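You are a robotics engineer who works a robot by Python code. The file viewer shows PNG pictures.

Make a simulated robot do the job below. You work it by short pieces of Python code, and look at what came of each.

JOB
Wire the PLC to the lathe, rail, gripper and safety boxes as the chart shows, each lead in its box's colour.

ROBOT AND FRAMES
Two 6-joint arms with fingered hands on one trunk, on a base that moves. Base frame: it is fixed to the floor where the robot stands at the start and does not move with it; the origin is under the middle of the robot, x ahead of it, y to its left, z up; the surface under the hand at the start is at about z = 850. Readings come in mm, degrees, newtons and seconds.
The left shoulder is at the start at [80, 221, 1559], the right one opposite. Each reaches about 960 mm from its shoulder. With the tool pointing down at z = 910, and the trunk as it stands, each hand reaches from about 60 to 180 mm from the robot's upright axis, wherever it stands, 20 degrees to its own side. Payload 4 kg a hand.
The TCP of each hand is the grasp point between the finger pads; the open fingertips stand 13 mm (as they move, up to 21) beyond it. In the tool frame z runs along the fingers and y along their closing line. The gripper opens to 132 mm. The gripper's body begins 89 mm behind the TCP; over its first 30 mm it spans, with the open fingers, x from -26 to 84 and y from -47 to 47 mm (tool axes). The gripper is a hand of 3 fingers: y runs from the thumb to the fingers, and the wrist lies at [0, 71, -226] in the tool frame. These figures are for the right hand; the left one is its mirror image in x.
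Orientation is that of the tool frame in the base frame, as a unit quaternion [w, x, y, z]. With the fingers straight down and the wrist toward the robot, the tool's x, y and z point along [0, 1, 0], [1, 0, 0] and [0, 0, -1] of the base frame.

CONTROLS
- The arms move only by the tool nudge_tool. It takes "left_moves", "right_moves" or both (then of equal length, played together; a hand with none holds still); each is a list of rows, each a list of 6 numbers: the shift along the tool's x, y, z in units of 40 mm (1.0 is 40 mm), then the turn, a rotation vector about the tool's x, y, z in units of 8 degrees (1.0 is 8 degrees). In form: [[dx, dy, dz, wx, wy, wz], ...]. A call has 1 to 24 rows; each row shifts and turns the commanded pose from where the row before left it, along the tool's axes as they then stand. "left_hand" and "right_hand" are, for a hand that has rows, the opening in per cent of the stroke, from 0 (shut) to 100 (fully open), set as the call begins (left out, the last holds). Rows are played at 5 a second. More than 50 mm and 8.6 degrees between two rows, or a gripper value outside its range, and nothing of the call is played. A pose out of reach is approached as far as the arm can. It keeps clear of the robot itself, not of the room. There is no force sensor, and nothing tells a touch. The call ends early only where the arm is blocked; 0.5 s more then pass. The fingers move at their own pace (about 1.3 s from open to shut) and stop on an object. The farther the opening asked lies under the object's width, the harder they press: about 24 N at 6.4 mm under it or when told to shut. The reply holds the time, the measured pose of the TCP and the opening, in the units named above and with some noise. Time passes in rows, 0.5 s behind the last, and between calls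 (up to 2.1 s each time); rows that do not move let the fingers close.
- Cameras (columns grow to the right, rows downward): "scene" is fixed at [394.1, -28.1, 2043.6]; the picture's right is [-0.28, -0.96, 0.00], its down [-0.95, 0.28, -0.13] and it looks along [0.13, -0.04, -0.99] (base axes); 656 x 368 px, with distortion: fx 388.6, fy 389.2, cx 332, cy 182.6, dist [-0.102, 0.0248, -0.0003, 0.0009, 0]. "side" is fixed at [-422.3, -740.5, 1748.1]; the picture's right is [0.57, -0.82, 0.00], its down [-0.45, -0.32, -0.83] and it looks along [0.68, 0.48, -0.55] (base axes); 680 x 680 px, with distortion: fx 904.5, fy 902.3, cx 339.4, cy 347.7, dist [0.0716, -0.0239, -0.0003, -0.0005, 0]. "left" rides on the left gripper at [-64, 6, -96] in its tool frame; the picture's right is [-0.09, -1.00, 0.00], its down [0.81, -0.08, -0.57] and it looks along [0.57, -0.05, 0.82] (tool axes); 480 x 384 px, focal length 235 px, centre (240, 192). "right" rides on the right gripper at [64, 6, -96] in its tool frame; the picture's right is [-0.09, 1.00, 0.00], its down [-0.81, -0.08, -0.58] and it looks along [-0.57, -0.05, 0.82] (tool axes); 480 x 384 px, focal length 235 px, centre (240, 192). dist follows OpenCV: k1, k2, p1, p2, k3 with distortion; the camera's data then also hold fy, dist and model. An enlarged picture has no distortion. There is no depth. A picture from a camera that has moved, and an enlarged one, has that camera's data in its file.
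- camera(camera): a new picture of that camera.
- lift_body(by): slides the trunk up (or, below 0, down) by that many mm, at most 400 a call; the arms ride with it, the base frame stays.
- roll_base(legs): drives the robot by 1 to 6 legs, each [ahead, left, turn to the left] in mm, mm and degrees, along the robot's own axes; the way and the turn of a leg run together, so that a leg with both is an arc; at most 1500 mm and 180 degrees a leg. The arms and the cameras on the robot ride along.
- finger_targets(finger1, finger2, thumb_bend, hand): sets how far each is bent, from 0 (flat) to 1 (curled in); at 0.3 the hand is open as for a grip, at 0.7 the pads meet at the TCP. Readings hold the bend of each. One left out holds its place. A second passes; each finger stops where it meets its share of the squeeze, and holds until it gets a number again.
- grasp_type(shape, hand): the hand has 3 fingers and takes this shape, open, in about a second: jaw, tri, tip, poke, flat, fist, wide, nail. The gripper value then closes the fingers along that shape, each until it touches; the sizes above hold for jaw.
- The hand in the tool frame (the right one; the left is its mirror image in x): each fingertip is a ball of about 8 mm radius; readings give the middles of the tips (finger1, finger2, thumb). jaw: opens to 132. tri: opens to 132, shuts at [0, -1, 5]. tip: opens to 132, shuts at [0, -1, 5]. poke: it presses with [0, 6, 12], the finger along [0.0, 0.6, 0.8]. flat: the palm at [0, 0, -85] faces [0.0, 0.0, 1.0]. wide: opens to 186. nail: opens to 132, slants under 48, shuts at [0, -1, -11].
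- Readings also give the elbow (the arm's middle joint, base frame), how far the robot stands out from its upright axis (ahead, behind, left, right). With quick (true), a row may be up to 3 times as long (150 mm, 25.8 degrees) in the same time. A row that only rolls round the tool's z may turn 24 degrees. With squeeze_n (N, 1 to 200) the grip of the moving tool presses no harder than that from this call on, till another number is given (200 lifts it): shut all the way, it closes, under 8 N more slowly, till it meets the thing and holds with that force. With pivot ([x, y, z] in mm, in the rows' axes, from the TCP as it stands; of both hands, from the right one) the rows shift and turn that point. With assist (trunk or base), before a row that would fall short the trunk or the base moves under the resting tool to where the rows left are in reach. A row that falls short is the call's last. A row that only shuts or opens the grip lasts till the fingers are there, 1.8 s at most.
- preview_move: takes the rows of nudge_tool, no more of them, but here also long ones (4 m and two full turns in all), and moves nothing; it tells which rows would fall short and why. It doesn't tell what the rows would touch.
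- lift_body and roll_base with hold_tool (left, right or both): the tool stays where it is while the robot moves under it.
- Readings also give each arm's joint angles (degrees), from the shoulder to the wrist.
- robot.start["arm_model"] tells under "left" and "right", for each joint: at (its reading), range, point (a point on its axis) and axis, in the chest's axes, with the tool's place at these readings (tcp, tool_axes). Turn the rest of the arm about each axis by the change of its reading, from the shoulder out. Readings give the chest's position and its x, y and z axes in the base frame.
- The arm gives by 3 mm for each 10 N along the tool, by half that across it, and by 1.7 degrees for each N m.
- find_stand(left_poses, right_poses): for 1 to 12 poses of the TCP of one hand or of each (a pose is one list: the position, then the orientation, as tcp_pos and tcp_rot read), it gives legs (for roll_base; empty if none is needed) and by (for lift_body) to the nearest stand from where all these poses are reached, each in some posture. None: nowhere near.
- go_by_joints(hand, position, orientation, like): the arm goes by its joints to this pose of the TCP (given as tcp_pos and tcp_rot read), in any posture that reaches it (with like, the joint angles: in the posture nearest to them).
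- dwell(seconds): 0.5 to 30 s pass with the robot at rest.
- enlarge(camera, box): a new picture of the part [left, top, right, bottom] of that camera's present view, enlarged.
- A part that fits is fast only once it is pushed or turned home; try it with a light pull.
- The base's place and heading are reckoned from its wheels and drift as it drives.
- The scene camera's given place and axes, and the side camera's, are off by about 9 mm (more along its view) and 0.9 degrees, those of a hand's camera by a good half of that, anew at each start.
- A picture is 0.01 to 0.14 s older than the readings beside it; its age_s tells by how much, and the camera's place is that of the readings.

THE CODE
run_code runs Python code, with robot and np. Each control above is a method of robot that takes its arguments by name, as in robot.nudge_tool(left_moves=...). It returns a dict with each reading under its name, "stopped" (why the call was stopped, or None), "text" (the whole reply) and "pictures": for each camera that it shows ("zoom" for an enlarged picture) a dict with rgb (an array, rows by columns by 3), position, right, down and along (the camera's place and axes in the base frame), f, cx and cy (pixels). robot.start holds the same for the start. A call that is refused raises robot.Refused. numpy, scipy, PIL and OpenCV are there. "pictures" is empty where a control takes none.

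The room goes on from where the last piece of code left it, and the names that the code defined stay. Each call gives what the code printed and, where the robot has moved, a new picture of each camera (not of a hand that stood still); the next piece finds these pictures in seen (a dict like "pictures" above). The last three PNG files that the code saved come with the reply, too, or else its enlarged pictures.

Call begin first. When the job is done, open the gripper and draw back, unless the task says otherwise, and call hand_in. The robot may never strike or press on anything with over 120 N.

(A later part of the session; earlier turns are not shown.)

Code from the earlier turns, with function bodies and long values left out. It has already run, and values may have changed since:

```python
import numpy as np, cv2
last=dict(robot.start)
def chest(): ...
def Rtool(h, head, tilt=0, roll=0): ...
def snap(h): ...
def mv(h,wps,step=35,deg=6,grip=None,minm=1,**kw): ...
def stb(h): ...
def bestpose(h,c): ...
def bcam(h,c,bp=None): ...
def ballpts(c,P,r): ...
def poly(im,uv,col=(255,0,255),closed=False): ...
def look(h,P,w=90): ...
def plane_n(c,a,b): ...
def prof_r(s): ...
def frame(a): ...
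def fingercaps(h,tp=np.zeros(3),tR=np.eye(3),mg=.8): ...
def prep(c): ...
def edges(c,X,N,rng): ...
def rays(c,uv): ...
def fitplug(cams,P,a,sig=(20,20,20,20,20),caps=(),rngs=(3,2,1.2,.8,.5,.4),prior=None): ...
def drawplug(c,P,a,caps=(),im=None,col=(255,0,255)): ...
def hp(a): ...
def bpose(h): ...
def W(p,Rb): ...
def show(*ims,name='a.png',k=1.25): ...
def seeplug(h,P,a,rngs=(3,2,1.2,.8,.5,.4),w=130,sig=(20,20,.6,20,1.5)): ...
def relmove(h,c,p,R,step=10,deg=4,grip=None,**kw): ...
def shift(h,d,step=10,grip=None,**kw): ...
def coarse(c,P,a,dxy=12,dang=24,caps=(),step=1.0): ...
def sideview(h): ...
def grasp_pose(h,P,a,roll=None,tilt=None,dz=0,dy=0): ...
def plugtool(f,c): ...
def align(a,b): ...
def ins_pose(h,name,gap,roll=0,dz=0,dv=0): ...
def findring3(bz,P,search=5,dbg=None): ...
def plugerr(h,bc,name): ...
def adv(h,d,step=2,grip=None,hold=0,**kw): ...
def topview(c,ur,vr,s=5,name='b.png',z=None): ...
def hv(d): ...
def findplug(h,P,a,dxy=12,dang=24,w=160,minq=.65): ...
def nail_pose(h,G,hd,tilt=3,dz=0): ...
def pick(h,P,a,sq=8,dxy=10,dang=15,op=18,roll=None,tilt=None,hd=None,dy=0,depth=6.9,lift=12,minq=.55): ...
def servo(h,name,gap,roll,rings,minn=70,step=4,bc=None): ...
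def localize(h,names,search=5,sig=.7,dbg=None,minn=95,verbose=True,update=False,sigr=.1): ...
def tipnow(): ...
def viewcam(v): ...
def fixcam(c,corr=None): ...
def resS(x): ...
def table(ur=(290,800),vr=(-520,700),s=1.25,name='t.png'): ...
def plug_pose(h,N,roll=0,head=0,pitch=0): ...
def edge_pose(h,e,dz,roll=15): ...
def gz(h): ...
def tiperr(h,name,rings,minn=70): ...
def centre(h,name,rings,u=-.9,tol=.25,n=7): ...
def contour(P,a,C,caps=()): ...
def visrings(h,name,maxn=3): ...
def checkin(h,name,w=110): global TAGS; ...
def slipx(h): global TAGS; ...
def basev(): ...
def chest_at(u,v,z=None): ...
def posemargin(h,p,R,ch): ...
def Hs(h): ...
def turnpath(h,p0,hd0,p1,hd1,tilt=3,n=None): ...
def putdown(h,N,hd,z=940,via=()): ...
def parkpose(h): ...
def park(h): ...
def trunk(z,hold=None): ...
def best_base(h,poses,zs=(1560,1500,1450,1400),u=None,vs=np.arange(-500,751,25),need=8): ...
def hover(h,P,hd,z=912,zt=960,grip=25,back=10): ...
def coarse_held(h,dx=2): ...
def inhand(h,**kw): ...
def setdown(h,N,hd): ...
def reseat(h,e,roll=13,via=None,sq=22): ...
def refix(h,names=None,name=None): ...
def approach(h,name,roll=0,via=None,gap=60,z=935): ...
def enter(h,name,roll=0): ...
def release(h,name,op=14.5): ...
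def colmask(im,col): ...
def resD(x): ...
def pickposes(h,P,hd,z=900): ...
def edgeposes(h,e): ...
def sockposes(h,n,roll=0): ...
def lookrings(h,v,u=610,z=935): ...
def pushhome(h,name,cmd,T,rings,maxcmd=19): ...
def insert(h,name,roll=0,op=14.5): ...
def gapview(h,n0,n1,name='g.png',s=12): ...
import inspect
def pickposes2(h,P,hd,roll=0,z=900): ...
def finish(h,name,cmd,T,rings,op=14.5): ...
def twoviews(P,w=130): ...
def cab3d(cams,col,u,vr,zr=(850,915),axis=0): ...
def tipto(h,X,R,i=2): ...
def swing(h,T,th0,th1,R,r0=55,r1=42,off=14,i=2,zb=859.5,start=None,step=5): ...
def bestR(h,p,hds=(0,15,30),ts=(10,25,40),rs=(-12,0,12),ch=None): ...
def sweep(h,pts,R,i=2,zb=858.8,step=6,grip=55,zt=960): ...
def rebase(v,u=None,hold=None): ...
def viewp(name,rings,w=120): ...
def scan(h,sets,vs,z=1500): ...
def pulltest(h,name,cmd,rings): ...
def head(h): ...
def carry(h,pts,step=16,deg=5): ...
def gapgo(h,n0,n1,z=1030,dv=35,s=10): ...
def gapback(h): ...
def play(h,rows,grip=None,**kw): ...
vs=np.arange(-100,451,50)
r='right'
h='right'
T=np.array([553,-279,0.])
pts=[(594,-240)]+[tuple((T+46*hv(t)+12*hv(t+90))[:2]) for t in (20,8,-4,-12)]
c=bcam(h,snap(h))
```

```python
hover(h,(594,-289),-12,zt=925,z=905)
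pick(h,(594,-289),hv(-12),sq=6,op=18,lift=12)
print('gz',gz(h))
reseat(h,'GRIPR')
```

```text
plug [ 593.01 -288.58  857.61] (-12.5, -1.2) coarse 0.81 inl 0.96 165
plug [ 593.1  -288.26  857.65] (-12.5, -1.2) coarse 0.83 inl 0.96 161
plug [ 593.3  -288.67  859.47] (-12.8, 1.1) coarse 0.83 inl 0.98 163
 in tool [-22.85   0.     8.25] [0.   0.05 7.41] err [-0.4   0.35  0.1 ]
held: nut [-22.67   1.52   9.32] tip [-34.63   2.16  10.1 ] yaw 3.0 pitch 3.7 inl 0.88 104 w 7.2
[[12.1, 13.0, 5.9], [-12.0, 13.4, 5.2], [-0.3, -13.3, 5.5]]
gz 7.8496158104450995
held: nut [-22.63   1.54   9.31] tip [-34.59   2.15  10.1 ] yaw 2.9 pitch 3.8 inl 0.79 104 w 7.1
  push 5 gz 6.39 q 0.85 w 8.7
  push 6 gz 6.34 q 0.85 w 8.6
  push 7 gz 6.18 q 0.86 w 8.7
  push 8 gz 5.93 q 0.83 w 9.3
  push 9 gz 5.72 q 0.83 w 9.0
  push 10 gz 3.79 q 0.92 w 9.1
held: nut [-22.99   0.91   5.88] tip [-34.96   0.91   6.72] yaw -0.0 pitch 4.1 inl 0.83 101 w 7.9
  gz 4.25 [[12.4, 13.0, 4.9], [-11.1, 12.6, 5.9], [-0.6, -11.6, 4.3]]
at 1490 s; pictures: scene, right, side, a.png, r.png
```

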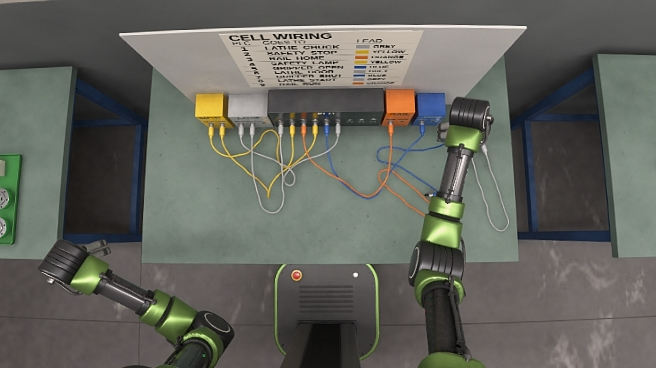

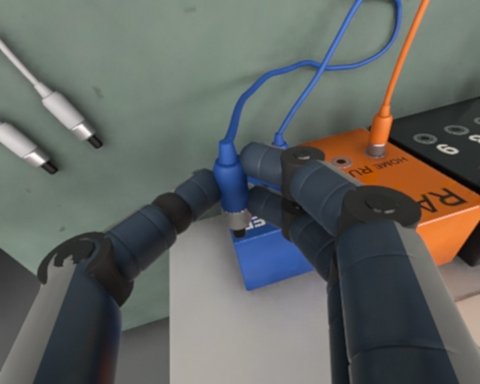

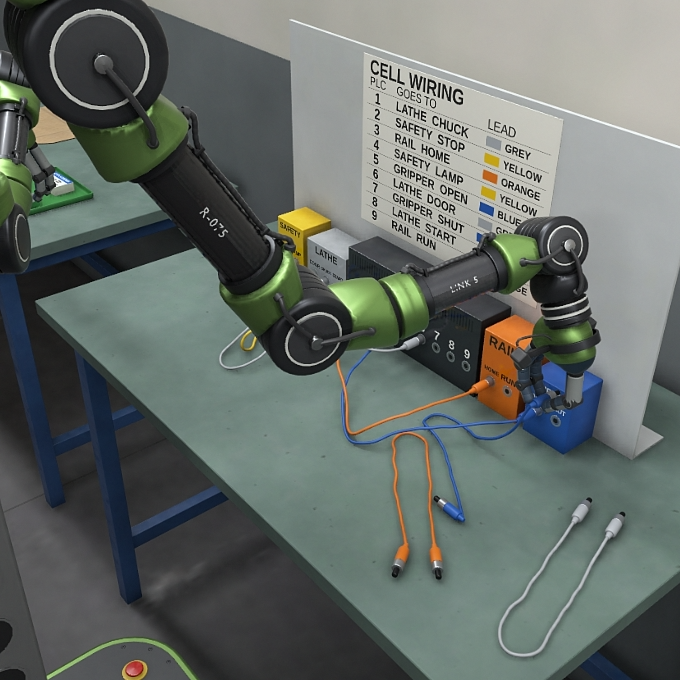

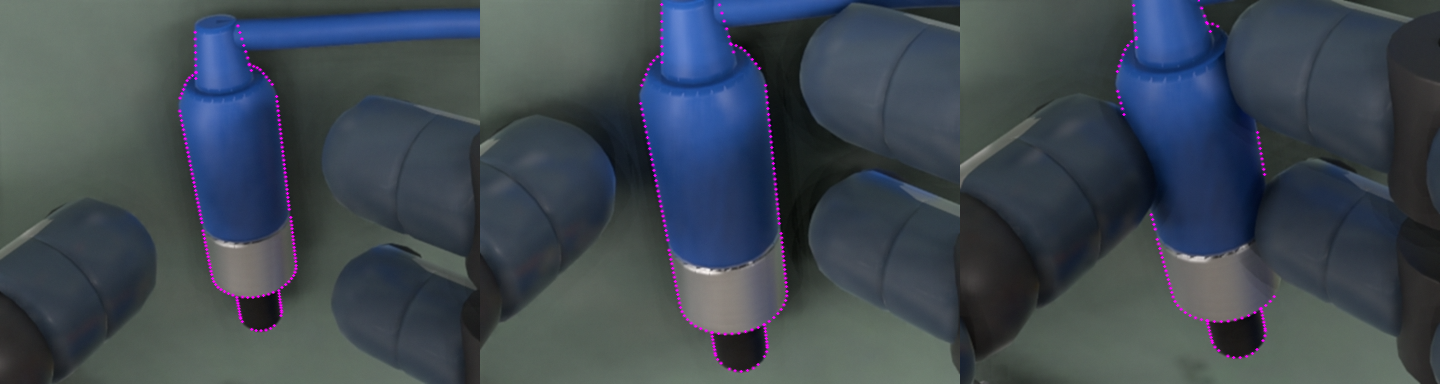

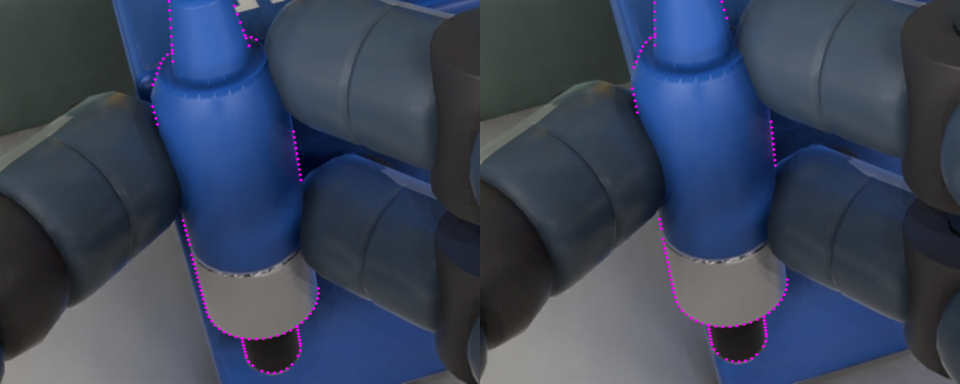

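```python
exec(inspect.getsource(pushhome).replace("_grip_width']<7","_grip_width']<4.5"))
im=approach(h,'SHUT',roll=16,z=945,gap=45)
print(last['right_fingertips'])
if gz(h)>5: raise Exception('shallow')
insert(h,'SHUT',roll=16,op=13)
park(h);table((330,760),(-480,140),2.2,'b.png')
```

```text
held: nut [-23.34   0.78   6.19] tip [-35.32   0.75   6.99] yaw -0.2 pitch 3.8 inl 0.95 100 w 7.9
  gz 4.62
[[12.4, 13.0, 4.9], [-11.1, 12.6, 5.9], [-0.6, -11.6, 4.3]]
held: nut [-23.42   0.65   6.22] tip [-35.39   0.6    7.02] yaw -0.2 pitch 3.8 inl 0.95 98 w 8.0
rings {'SHUT': (9.49, 158)} d [-0.04  1.09  0.69  0.   -0.01  0.02] chi 0.63
nut-socket [-29.14   0.48  -0.72] tip-socket [-17.14   0.39  -0.7 ] axis (-0.4, 0.1)
  rings ['SHUT']
  centred [-1.79  0.06  0.03] n 1 rings 1
  cmd 1.0 tip [0.81 0.29 0.  ]
  cmd 2.5 tip [1.68 0.17 0.4 ]
  cmd 5.5 tip [ 3.51  0.24 -0.12] 1
  cmd 8.5 tip [5.64 0.28 0.4 ] 1
  cmd 11.5 tip [ 7.24 -0.   -0.67] 1
  cmd 13.5 tip [ 8.16  0.23 -0.91] 1
no rings
  cmd 15.5 tip [11.8  -0.73 -0.86] 0
no rings
  cmd 17.5 tip [13.27 -1.73  0.27] 0
no rings
  cmd 19.0 tip [13.37 -1.63  0.  ] 0
  slip -0.95 q 0.83
  pull: tip [11.06  0.15  0.79] 1
no rings
SHUT CHECK nut-socket [-0.84 -0.5  -0.39] axis (0.3, -1.2) inl 0.95 137 rings None
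at 1517 s; pictures: scene, right, side, a.png, b.png
```

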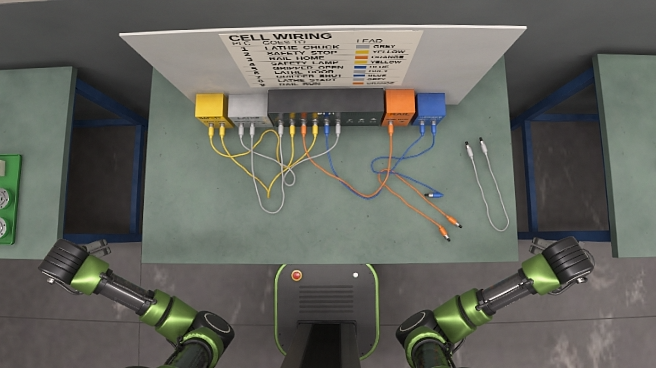

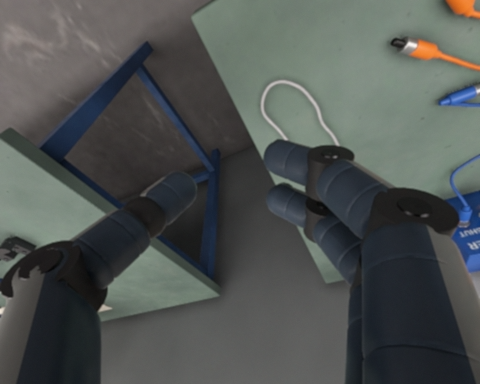

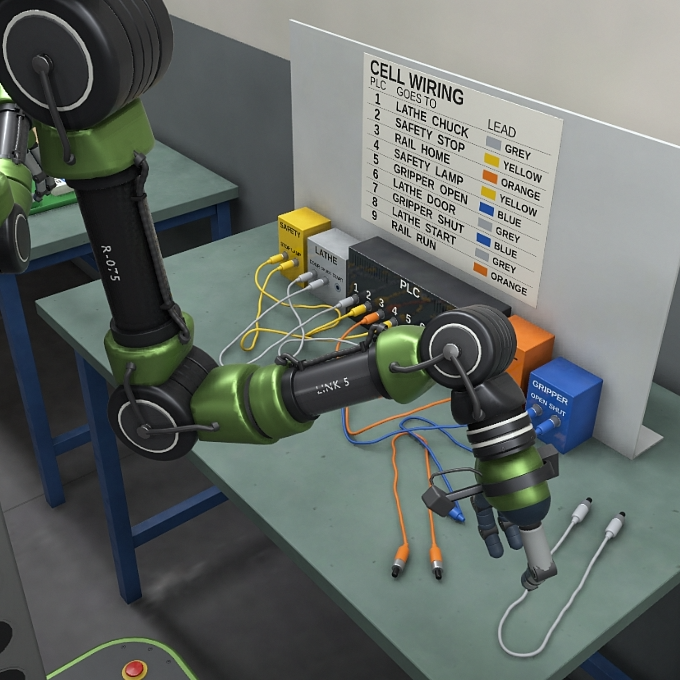

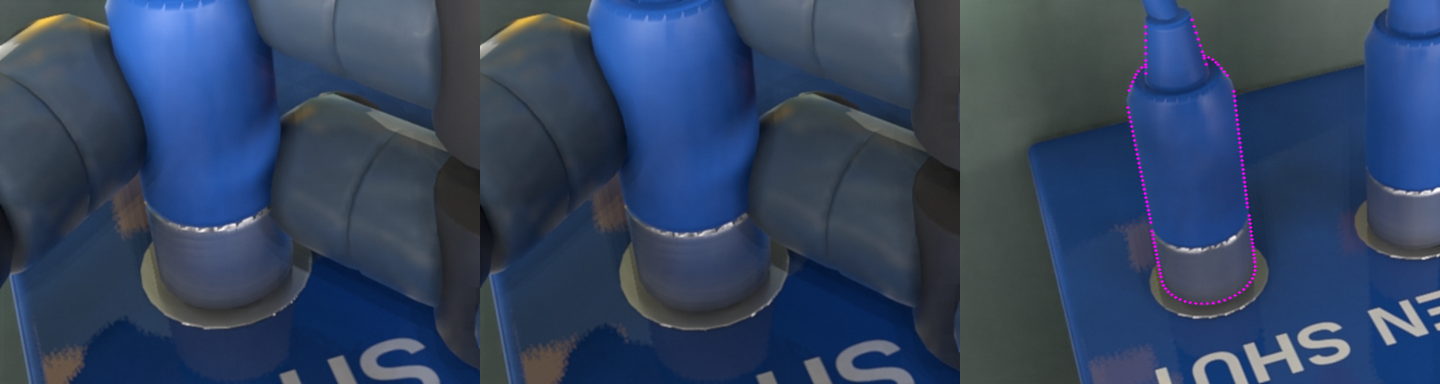

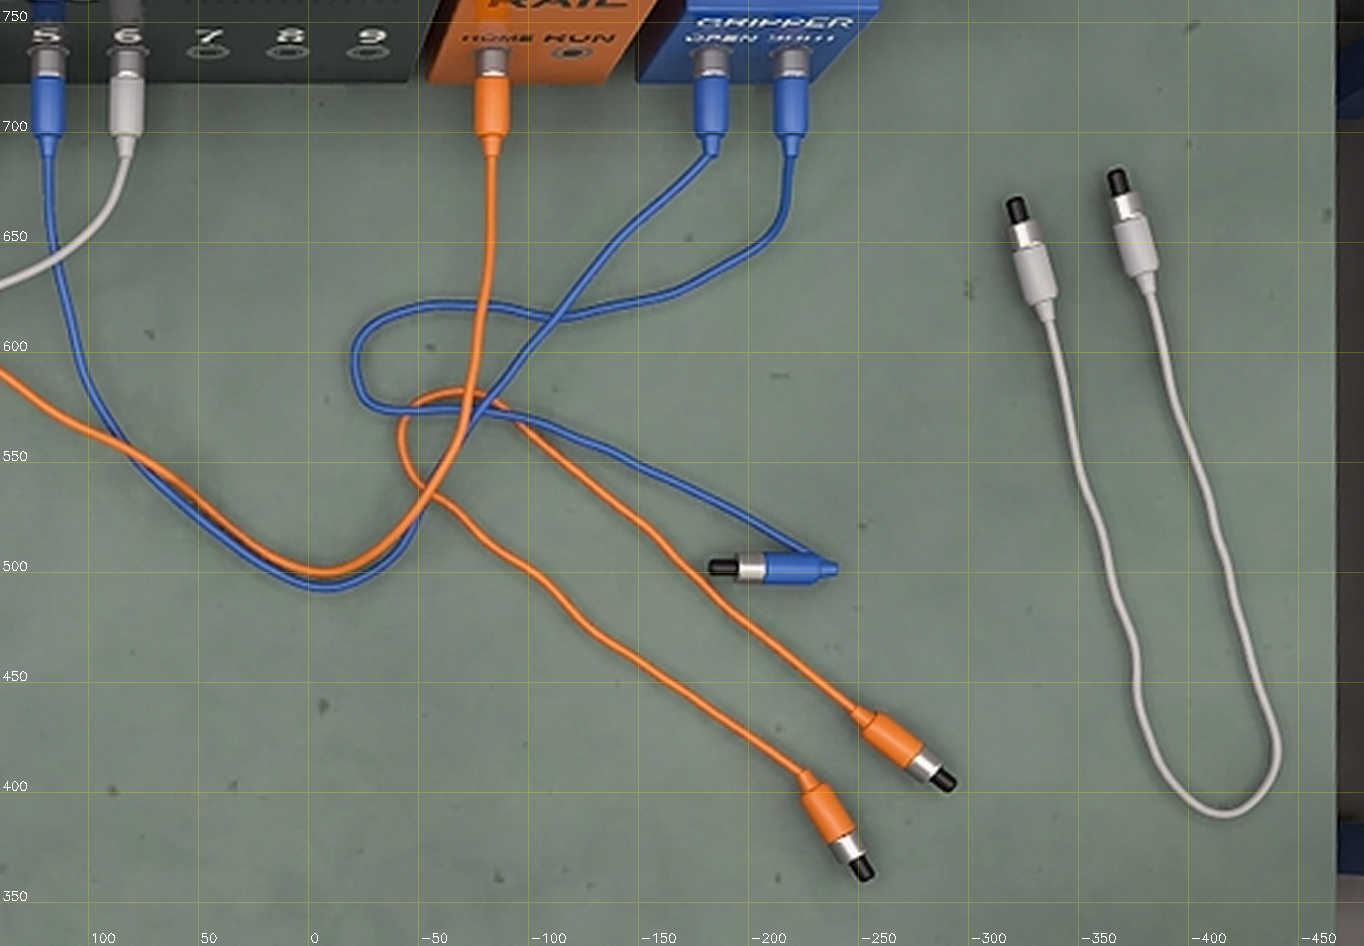

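```python
p,R=bpose(h);mv(h,turnpath(h,p,head(h),[510,-200,985],10),step=40,deg=7)
T=np.array([502,-240,0.]);pts=[(518,-187)]+[tuple((T+45*hv(t)+12*hv(t-90))[:2]) for t in (95,110,125,140,155,170,185,200,215)]
sweep(h,pts,Rtool(h,15,5,12),step=4,zt=945,zb=859.5)
mv(h,[W([490,-245,945],Rtool(h,10,6))],grip=55)
c=bcam(h,snap(h));topview(c,(410,590),(-340,-140),s=4,name='g.png')
```

```text
at 1534 s; pictures: scene, right, side, g.png
```

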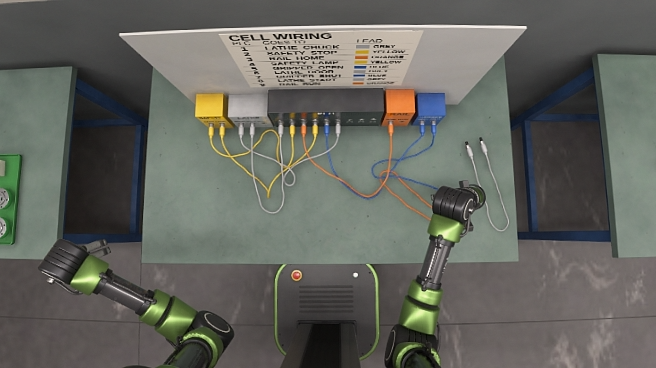

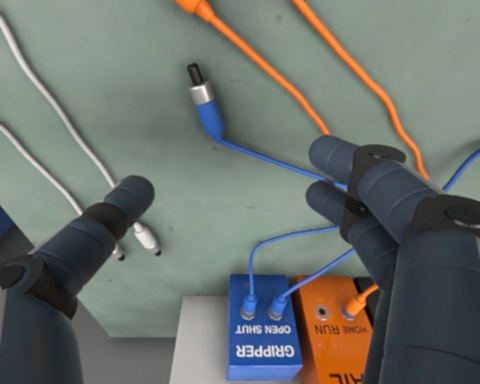

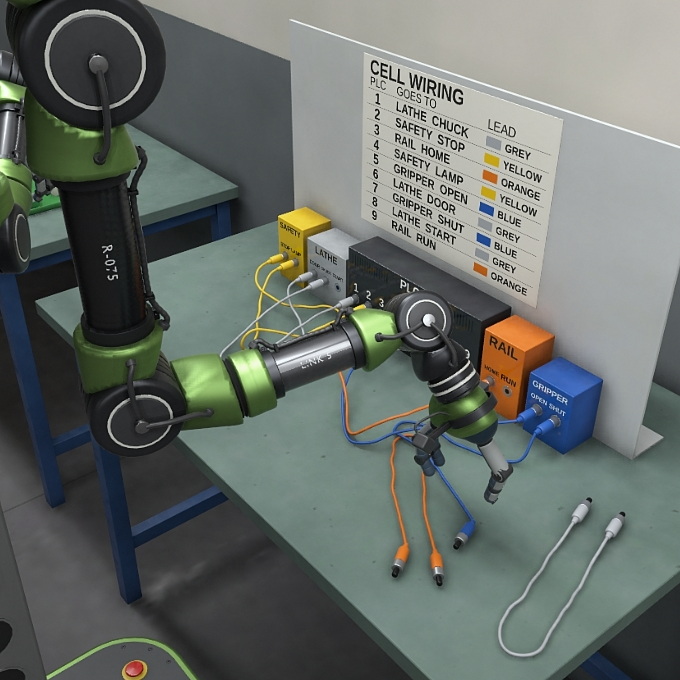

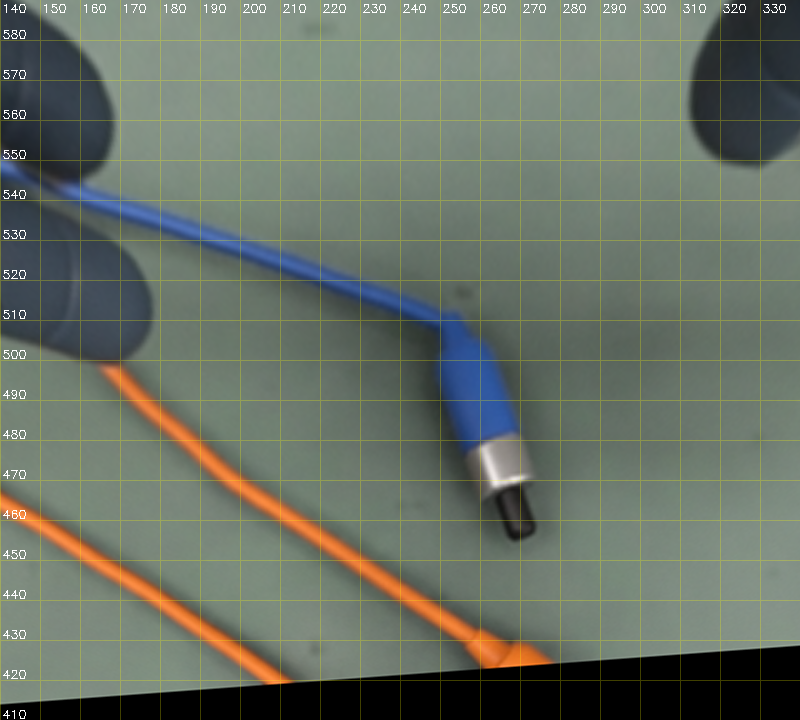

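```python
T=np.array([511,-252,0.]);pts=[(463,-249)]+[tuple((T+44*hv(t)+12*hv(t-90))[:2]) for t in np.arange(205,351,14)]
sweep(h,pts,Rtool(h,15,5,12),step=4,zt=935,zb=859.5)
mv(h,[W([520,-270,935],Rtool(h,-10,6))],grip=55)
c=bcam(h,snap(h));topview(c,(450,630),(-360,-160),s=4,name='g.png')
```

```text
at 1548 s; pictures: scene, right, side, g.png
```

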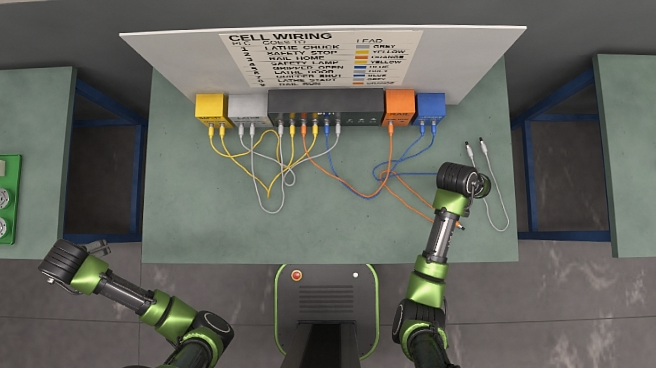

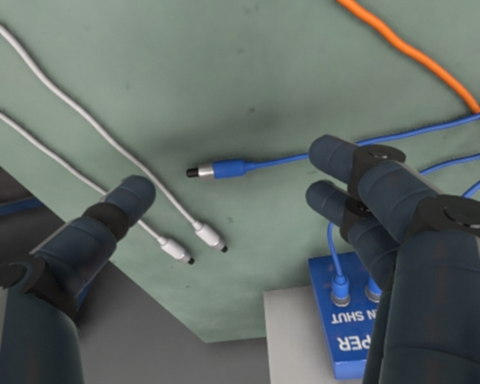

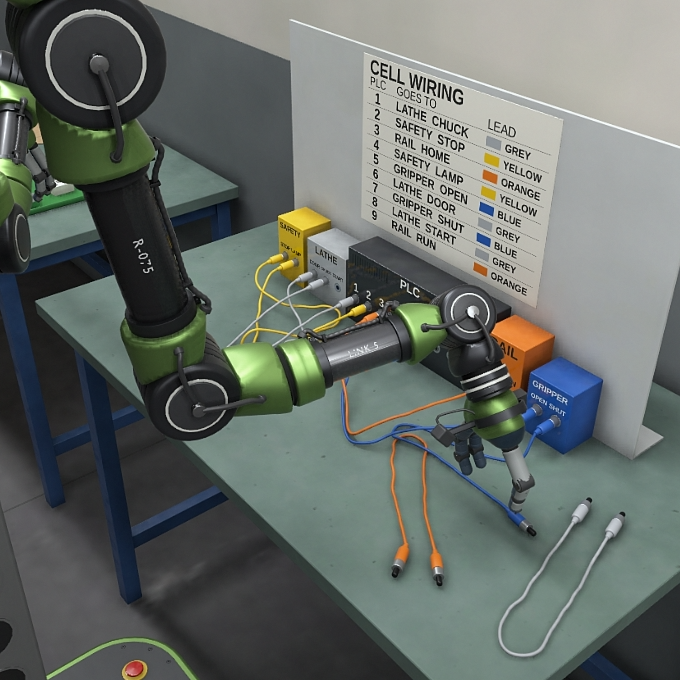

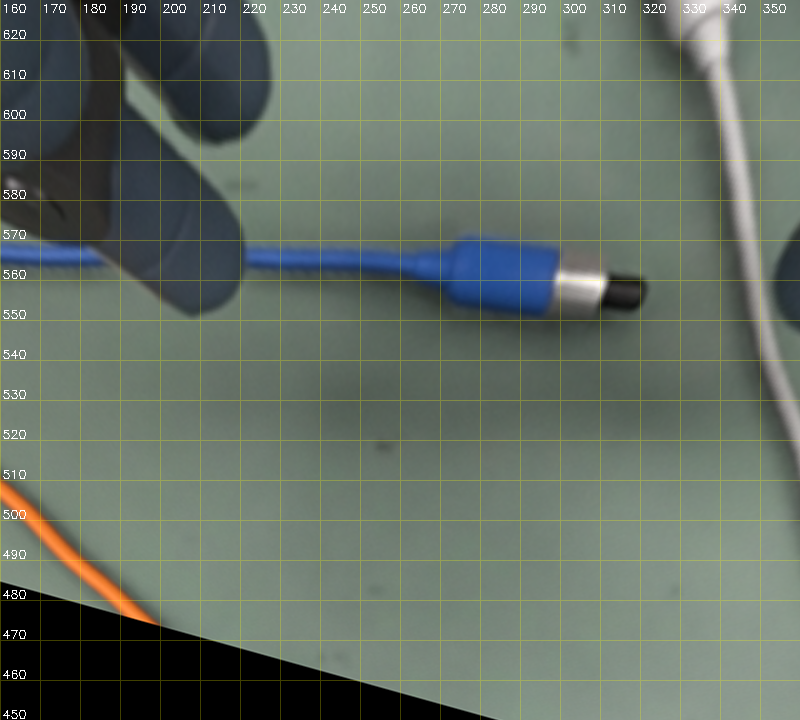

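```python
vs=np.arange(-400,451,50)
for z in (1530,1585):
  print(z);scan('right',{'A':pickposes('right',(558,-309),-97),'A r5':pickposes2('right',(558,-309),-97,5),'A r-5':pickposes2('right',(558,-309),-97,-5),'o1':pickposes('right',(402,-287),-130),'o2':pickposes('right',(370,-250),-150)},vs,z)
scan('left',{'A':pickposes('left',(558,-309),-97),'o1':pickposes('left',(402,-287),-130),'o2':pickposes('left',(370,-250),-150),'PLCR':edgeposes('left','PLCR'),'RAILR':edgeposes('left','RAILR'),**{n:sockposes('left',n,10) for n in('7','9','RUN')}},vs,1530)
```

```text
1530
A [(-400, -99), (-350, -99), (-300, 2), (-250, -2), (-200, -5), (-150, -7), (-100, -9), (-50, -9), (0, -9), (50, -8), (100, -5), (150, -2), (200, -99), (250, -99), (300, -99), (350, -99), (400, -99), (450, -99)]
A r5 [(-400, -99), (-350, 4), (-300, 2), (-250, 0), (-200, -3), (-150, -5), (-100, -7), (-50, -7), (0, -7), (50, -5), (100, -3), (150, -1), (200, 3), (250, -99), (300, -99), (350, -99), (400, -99), (450, -99)]
A r-5 [(-400, -99), (-350, -99), (-300, -99), (-250, -2), (-200, -6), (-150, -9), (-100, -10), (-50, -11), (0, -10), (50, -9), (100, -6), (150, -99), (200, -99), (250, -99), (300, -99), (350, -99), (400, -99), (450, -99)]
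o1 [(-400, 19), (-350, 14), (-300, 10), (-250, 6), (-200, 1), (-150, -2), (-100, -6), (-50, -10), (0, -12), (50, -14), (100, -15), (150, -15), (200, -13), (250, -11), (300, -7), (350, -1), (400, -99), (450, -99)]
o2 [(-400, 34), (-350, 29), (-300, 25), (-250, 21), (-200, 16), (-150, 11), (-100, 5), (-50, 0), (0, -4), (50, -8), (100, -11), (150, -13), (200, -13), (250, -13), (300, -11), (350, -7), (400, -1), (450, -99)]
1585
A [(-400, -99), (-350, -99), (-300, -99), (-250, -99), (-200, -99), (-150, 3), (-100, 2), (-50, 1), (0, 2), (50, 0), (100, -99), (150, -99), (200, -99), (250, -99), (300, -99), (350, -99), (400, -99), (450, -99)]
A r5 [(-400, -99), (-350, -99), (-300, -99), (-250, 1), (-200, 7), (-150, 4), (-100, 3), (-50, 3), (0, 3), (50, 5), (100, 7), (150, -99), (200, -99), (250, -99), (300, -99), (350, -99), (400, -99), (450, -99)]
A r-5 [(-400, -99), (-350, -99), (-300, -99), (-250, -99), (-200, -99), (-150, -99), (-100, -99), (-50, -99), (0, -99), (50, -99), (100, -99), (150, -99), (200, -99), (250, -99), (300, -99), (350, -99), (400, -99), (450, -99)]
o1 [(-400, 26), (-350, 22), (-300, 18), (-250, 13), (-200, 9), (-150, 5), (-100, 1), (-50, -1), (0, -3), (50, -5), (100, -5), (150, -5), (200, -3), (250, 0), (300, -99), (350, -99), (400, -99), (450, -99)]
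o2 [(-400, 33), (-350, 37), (-300, 32), (-250, 28), (-200, 23), (-150, 18), (-100, 13), (-50, 8), (0, 3), (50, 0), (100, -2), (150, -4), (200, -4), (250, -3), (300, 0), (350, -99), (400, -99), (450, -99)]
A [(-400, 0), (-350, 9), (-300, 17), (-250, 24), (-200, 31), (-150, 31), (-100, 22), (-50, -99), (0, -99), (50, -99), (100, -99), (150, -99), (200, -99), (250, -99), (300, -99), (350, -99), (400, -99), (450, -99)]
o1 [(-400, 30), (-350, 17), (-300, 5), (-250, -4), (-200, -2), (-150, 4), (-100, 9), (-50, 15), (0, 19), (50, 17), (100, -99), (150, -99), (200, -99), (250, -99), (300, -99), (350, -99), (400, -99), (450, -99)]
o2 [(-400, 36), (-350, 36), (-300, 37), (-250, 27), (-200, 17), (-150, 10), (-100, 3), (-50, -1), (0, -5), (50, -6), (100, -2), (150, -99), (200, -99), (250, -99), (300, -99), (350, -99), (400, -99), (450, -99)]
PLCR [(-400, 21), (-350, 16), (-300, 12), (-250, 9), (-200, 6), (-150, 3), (-100, -99), (-50, -99), (0, -99), (50, -99), (100, -99), (150, -99), (200, -99), (250, -99), (300, -99), (350, -99), (400, -99), (450, -99)]
RAILR [(-400, 14), (-350, 11), (-300, 7), (-250, 3), (-200, -99), (-150, -99), (-100, -99), (-50, -99), (0, -99), (50, -99), (100, -99), (150, -99), (200, -99), (250, -99), (300, -99), (350, -99), (400, -99), (450, -99)]
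7 [(-400, 10), (-350, 15), (-300, 17), (-250, 17), (-200, 14), (-150, 7), (-100, -99), (-50, -99), (0, -99), (50, -99), (100, -99), (150, -99), (200, -99), (250, -99), (300, -99), (350, -99), (400, -99), (450, -99)]
9 [(-400, 16), (-350, 17), (-300, 16), (-250, 11), (-200, 2), (-150, -99), (-100, -99), (-50, -99), (0, -99), (50, -99), (100, -99), (150, -99), (200, -99), (250, -99), (300, -99), (350, -99), (400, -99), (450, -99)]
RUN [(-400, 16), (-350, 13), (-300, 5), (-250, -99), (-200, -99), (-150, -99), (-100, -99), (-50, -99), (0, -99), (50, -99), (100, -99), (150, -99), (200, -99), (250, -99), (300, -99), (350, -99), (400, -99), (450, -99)]
at 1548 s; pictures: none, as the robot has not moved
```

```python
park('right');rebase(-315);h='left';lookrings(h,10,u=620,z=965)
mv(h,[W([590,-60,995],Rtool(h,-20,3))],grip=25)
hover(h,(558,-309),-97,zt=975)
pick(h,(558,-309),hv(-97),sq=6,op=19,lift=12)
print('gz',gz(h))
mv(h,[W([575,-270,935],Rtool(h,-70,3)),W([610,-200,990],Rtool(h,-25,3))],step=20,deg=6)
reseat(h,'RAILR')
```

```text
base [  46.74 -305.3  1527.1 ] [-40.7, -309.9, -15.3] None
rings {'8': (9.55, 158), '9': (9.56, 158), '7': (9.56, 158)} d [ 0.8  -6.26 -0.39  0.04 -0.    0.13] chi 0.46
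  frame -15.77 [3.29 4.52 0.39]
plug [ 557.5  -308.39  856.6 ] (-97.7, 0.7) coarse 0.76 inl 0.96 165
plug [ 556.92 -309.05  856.94] (-97.6, 0.2) coarse 0.81 inl 0.98 161
plug [ 557.63 -307.7   857.53] (-97.6, 0.2) coarse 0.75 inl 0.96 163
 in tool [22.92  0.51  8.77] [0.   0.53 7.68] err [0.44 0.82 0.71]
plug [ 557.43 -307.54  857.36] (-97.6, 0.2) coarse 0.76 inl 0.97 163
 in tool [22.88 -0.03  8.95] [ 0.   -0.    7.84] err [0.39 0.27 0.89]
held: nut [22.53  0.21  8.86] tip [34.52  0.23  9.39] yaw 0.1 pitch 2.6 inl 0.86 111 w 12.3
[[-13.6, 13.4, 4.9], [12.8, 14.2, 4.1], [-0.5, -14.0, 2.6]]
gz 7.853417688379449
held: nut [22.49  0.17  8.61] tip [34.49  0.16  9.01] yaw -0.0 pitch 1.9 inl 0.98 103 w 11.4
  push 5 gz 6.62 q 0.97 w 12.0
  push 6 gz 5.84 q 0.99 w 12.3
  push 7 gz 5.63 q 0.96 w 12.3
  push 8 gz 4.71 q 0.98 w 12.6
  push 9 gz 3.41 q 0.97 w 12.7
held: nut [22.39  0.74  3.31] tip [34.39  0.83  3.4 ] yaw 0.4 pitch 0.4 inl 0.95 110 w 11.3
  gz 3.14 [[-12.1, 13.1, 4.8], [12.1, 13.4, 5.0], [-0.3, -12.6, 2.8]]
at 1587 s; pictures: scene, right, left, side, a.png, r.png
```

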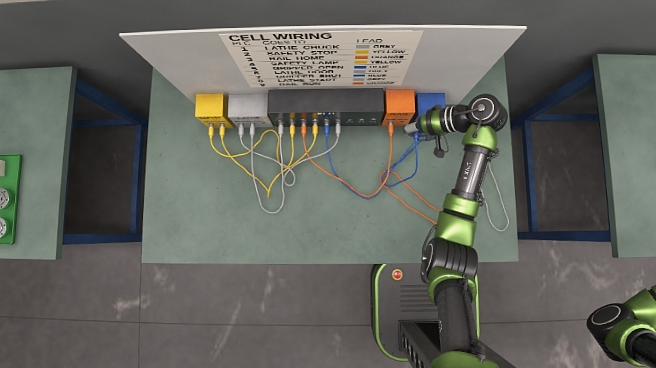

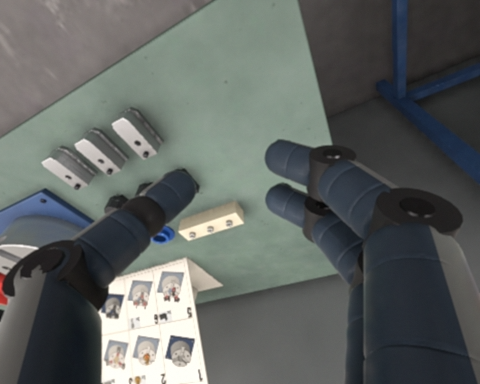

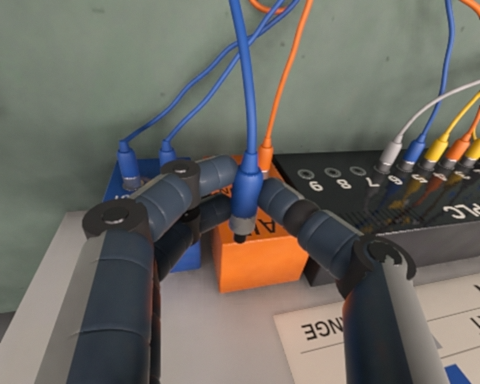

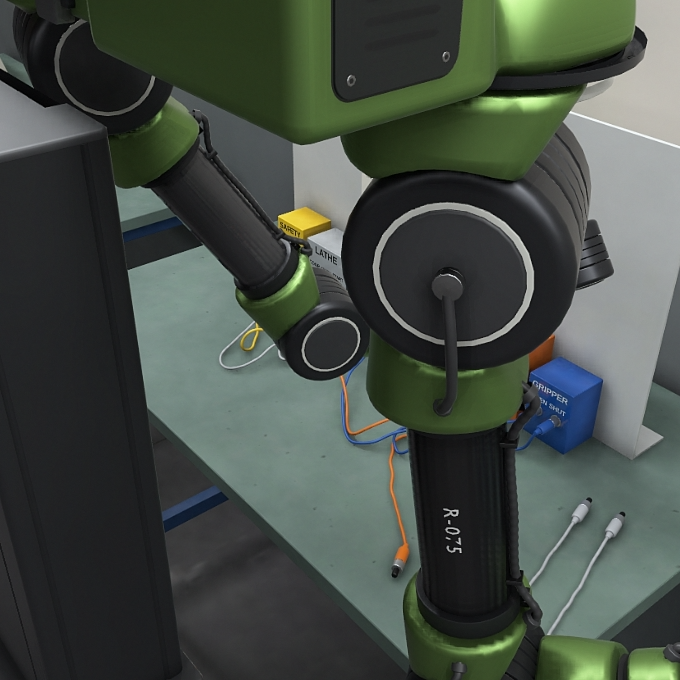

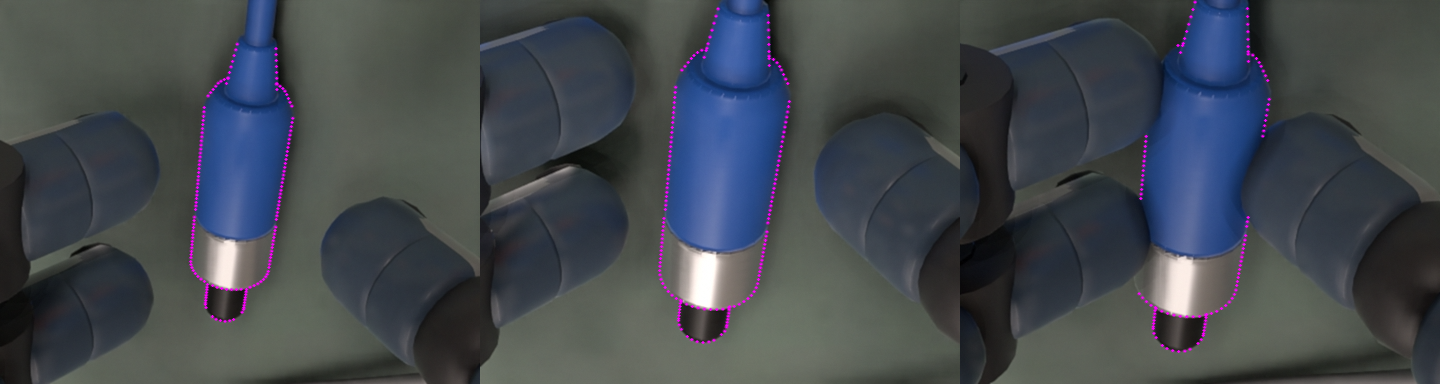

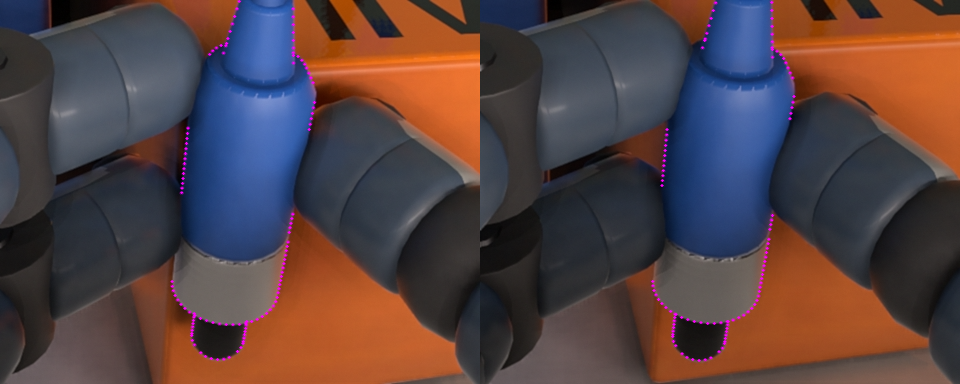

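```python
im=approach(h,'7',roll=12,z=965,gap=45,via=[([645,-60,1000],0)])
insert(h,'7',roll=12,op=13)
park(h);table((330,760),(-480,140),2.2,'b.png')
```

```text
held: nut [22.5   0.08  3.78] tip [34.49  0.1   4.02] yaw 0.1 pitch 1.1 inl 0.93 110 w 11.2
  gz 3.35
held: nut [22.49  0.06  3.81] tip [34.49  0.08  4.06] yaw 0.1 pitch 1.2 inl 0.92 107 w 11.2
rings {'8': (9.41, 104), '7': (9.49, 158)} d [-0.33 -0.13  0.02  0.01  0.   -0.01] chi 0.33
nut-socket [-29.68  -0.28   0.98] tip-socket [-17.68  -0.28   1.02] axis (-0.0, 0.2)
  rings ['7']
  centred [-0.76  0.02 -0.26] n 5 rings 1
  cmd 2.0 tip [2.04 0.09 0.6 ]
  cmd 3.5 tip [ 2.53 -0.14  0.63]
  cmd 6.5 tip [ 5.15 -0.12  0.53] 1
  cmd 9.5 tip [ 6.47 -0.23 -0.17] 1
  cmd 11.5 tip [ 6.94  0.02 -0.51] 1
  cmd 13.5 tip [ 8.25  0.28 -0.53] 1
no rings
  cmd 15.5 tip [10.65  0.09 -0.27] 0
no rings
  cmd 17.5 tip [12.35 -0.25 -0.57] 0
no rings
  cmd 19.0 tip [12.55 -0.21 -0.5 ] 0
  slip -0.97 q 0.88
no rings
  pull: tip [11.37 -0.48  1.4 ] None
no rings
7 CHECK nut-socket [-0.32  0.61  0.42] axis (-0.2, 1.0) inl 0.84 135 rings None
at 1617 s; pictures: scene, left, side, a.png, b.png
```

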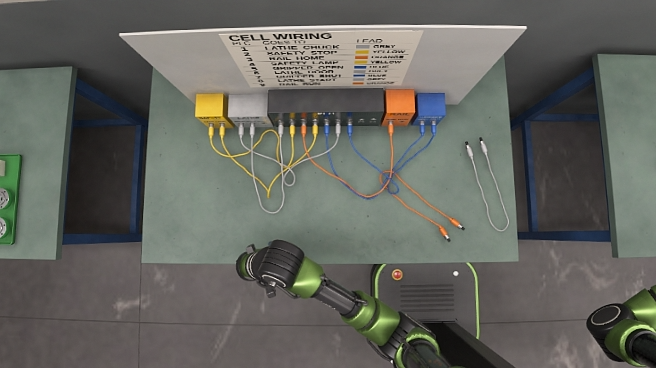

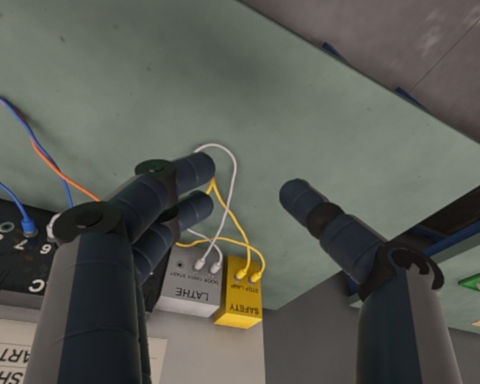

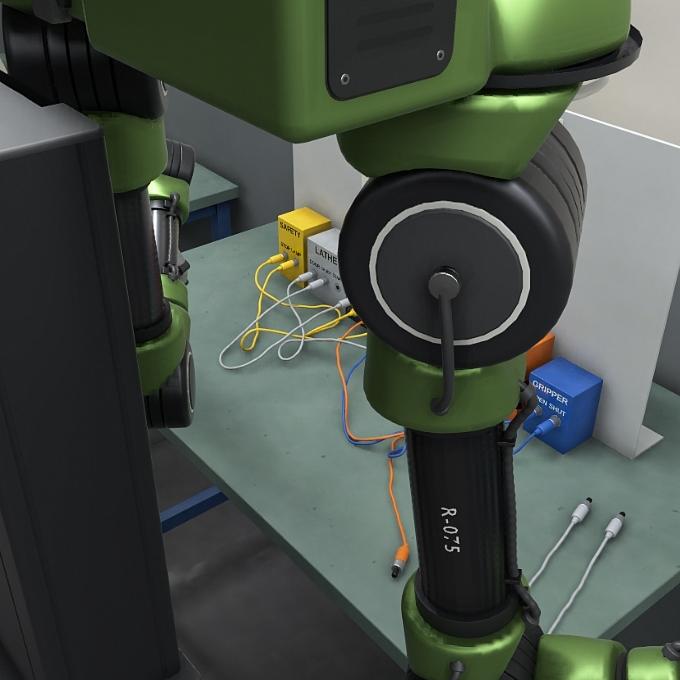

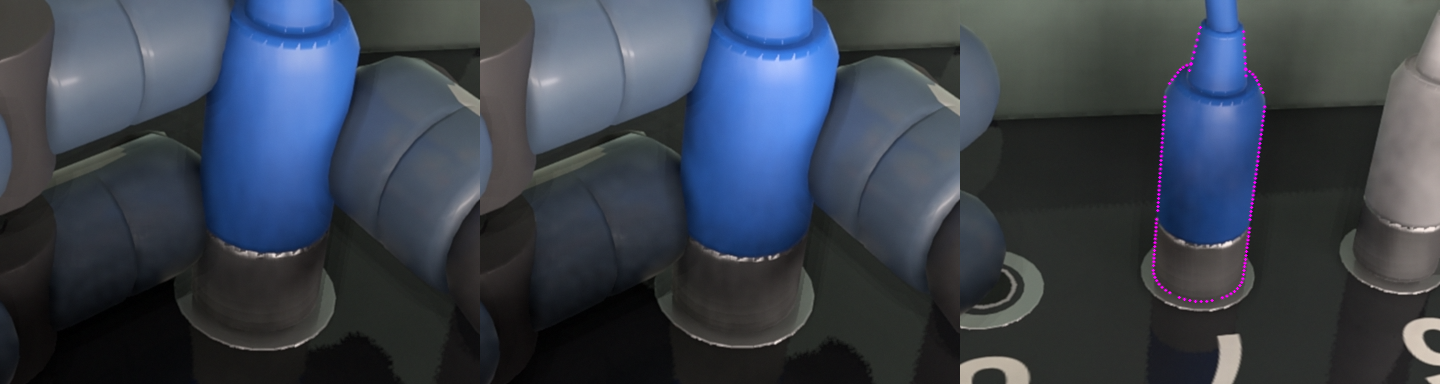

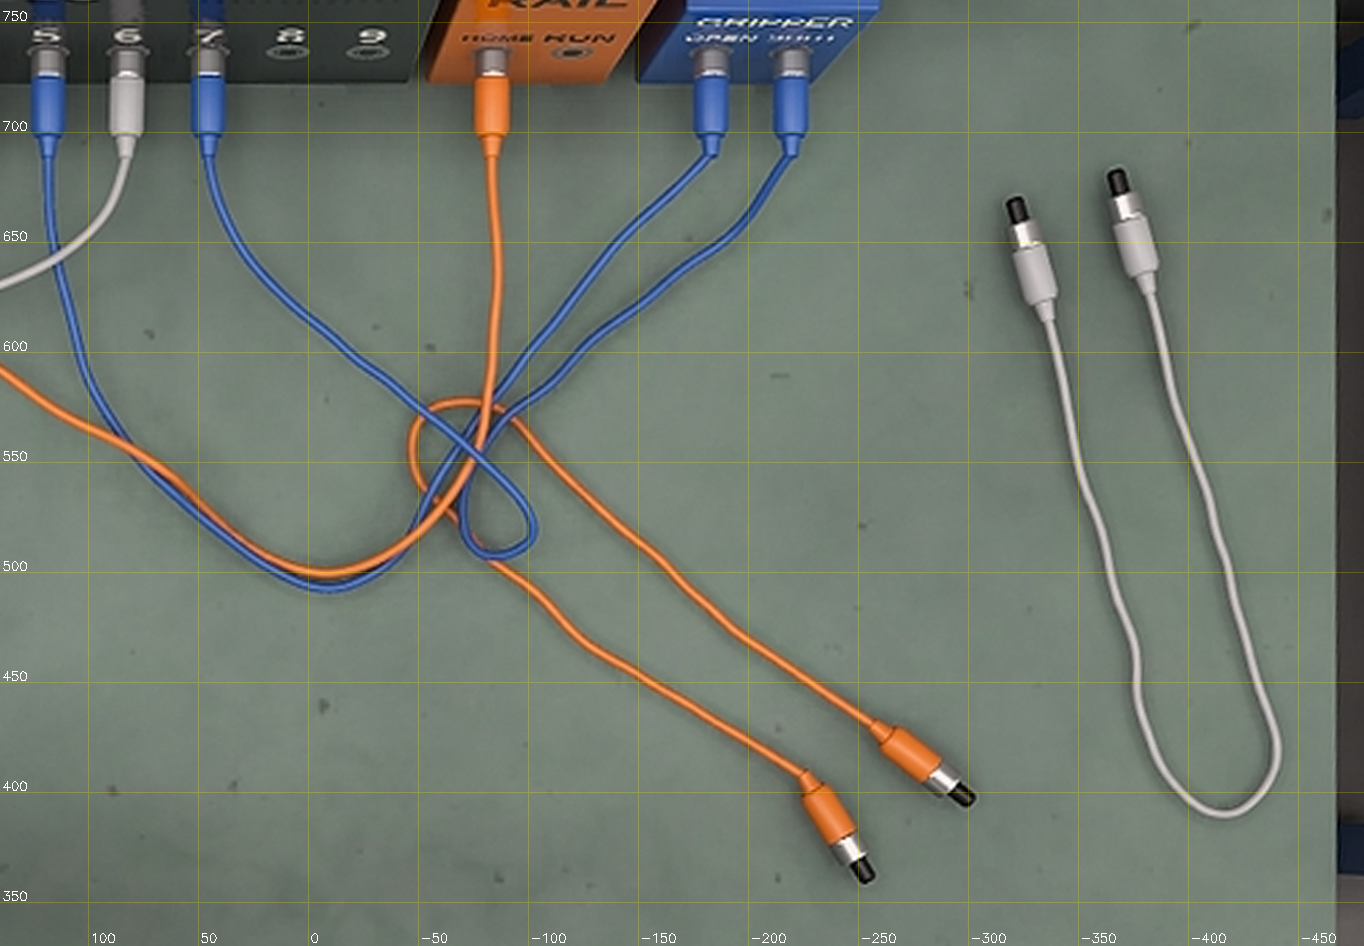

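```python
rebase(-10);lookrings(h,-5,u=620,z=975)
mv(h,[W([580,-20,1000],Rtool(h,-25,3))],grip=25)
for hd in (-125,-130,-135,-140): print(hd,[round(posemargin(h,[389,-238,z],Rtool(h,hd,3,-1.5),chest())) for z in (864,900,950)])
hover(h,(370,-248),-130,zt=965,z=905)
f,c,im=findplug(h,(370,-248),hv(-150),12,20);show(im,k=1)
```

```text
base [  48.39  -16.8  1527.9 ] [42.6, -20.9, -15.3] None
left worst margin (-0.0, 5, array([553.99, -43.06, 990.51])) jump 4.7 end q [ -31.35   26.34    0.     68.04  -39.34 -107.3   -63.88]
Traceback (most recent call last):
  File "code188", line 1, in <module>
    rebase(-10);lookrings(h,-5,u=620,z=975)
                ~~~~~~~~~^^^^^^^^^^^^^^^^^^
  File "code86", line 5, in lookrings
    wp+=turnpath(h,p,h0,[u-30,v,max(975,z)],0)+[W([u,v,z],Rtool(h,0,8))];mv(h,wp,step=40,deg=7,grip=60);refix(h)
                                                                         ~~^^^^^^^^^^^^^^^^^^^^^^^^^^^^
  File "code11", line 8, in mv
    if m<minm: check(h,wps);raise Exception('margin')
                            ^^^^^^^^^^^^^^^^^^^^^^^^^
Exception: margin
at 1619 s; pictures: scene, right, left, side
```

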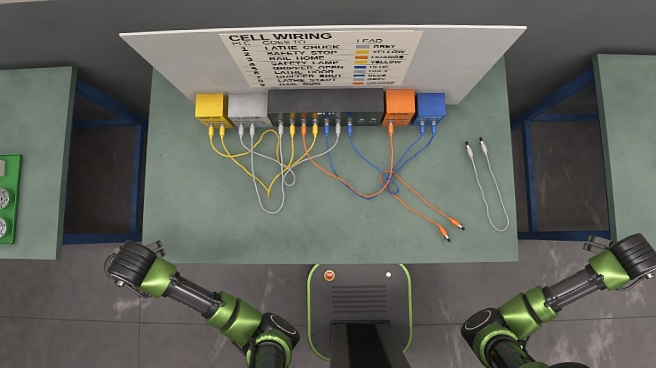

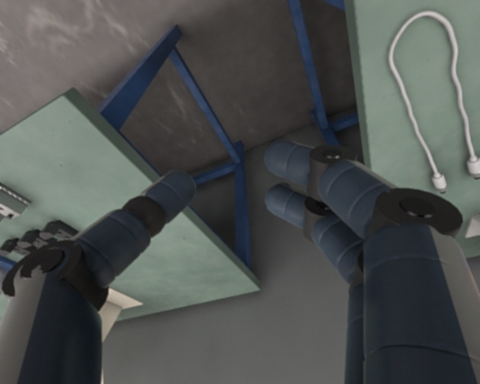

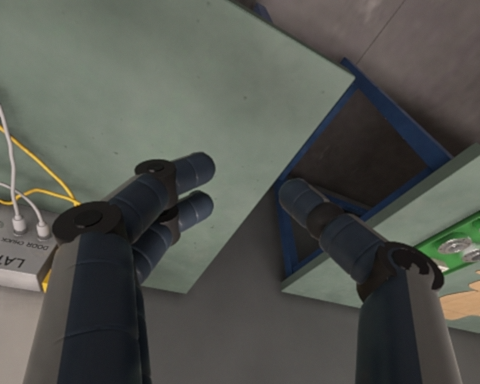

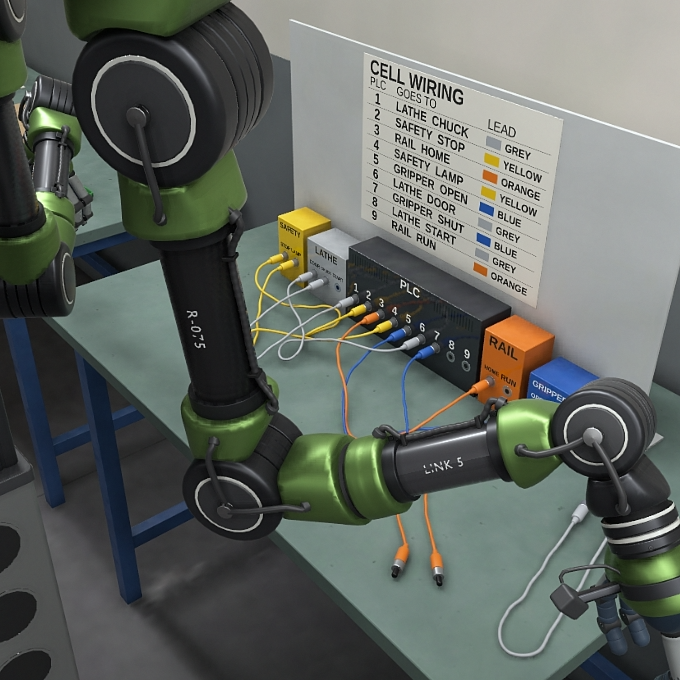

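```python
p,R=bpose(h);mv(h,turnpath(h,p,head(h),[500,250,1000],-40,tilt=6)+[W([470,-20,985],Rtool(h,-75,3))],step=40,deg=7,grip=25)
for hd in (-125,-130,-135,-140): print(hd,[round(posemargin(h,[389,-238,z],Rtool(h,hd,3,-1.5),chest())) for z in (864,900,950)])
hover(h,(370,-248),-128,zt=965,z=905)
f,c,im=findplug(h,(370,-248),hv(-150),14,20);show(im,k=1)
```

```text
-125 [27, 25, 22]
-130 [20, 18, 16]
-135 [12, 11, 9]
-140 [4, 3, 3]
plug [ 368.85 -253.21  858.32] (-148.3, 0.1) coarse 0.76 inl 0.89 165
at 1627 s; pictures: scene, left, side, a.png
```

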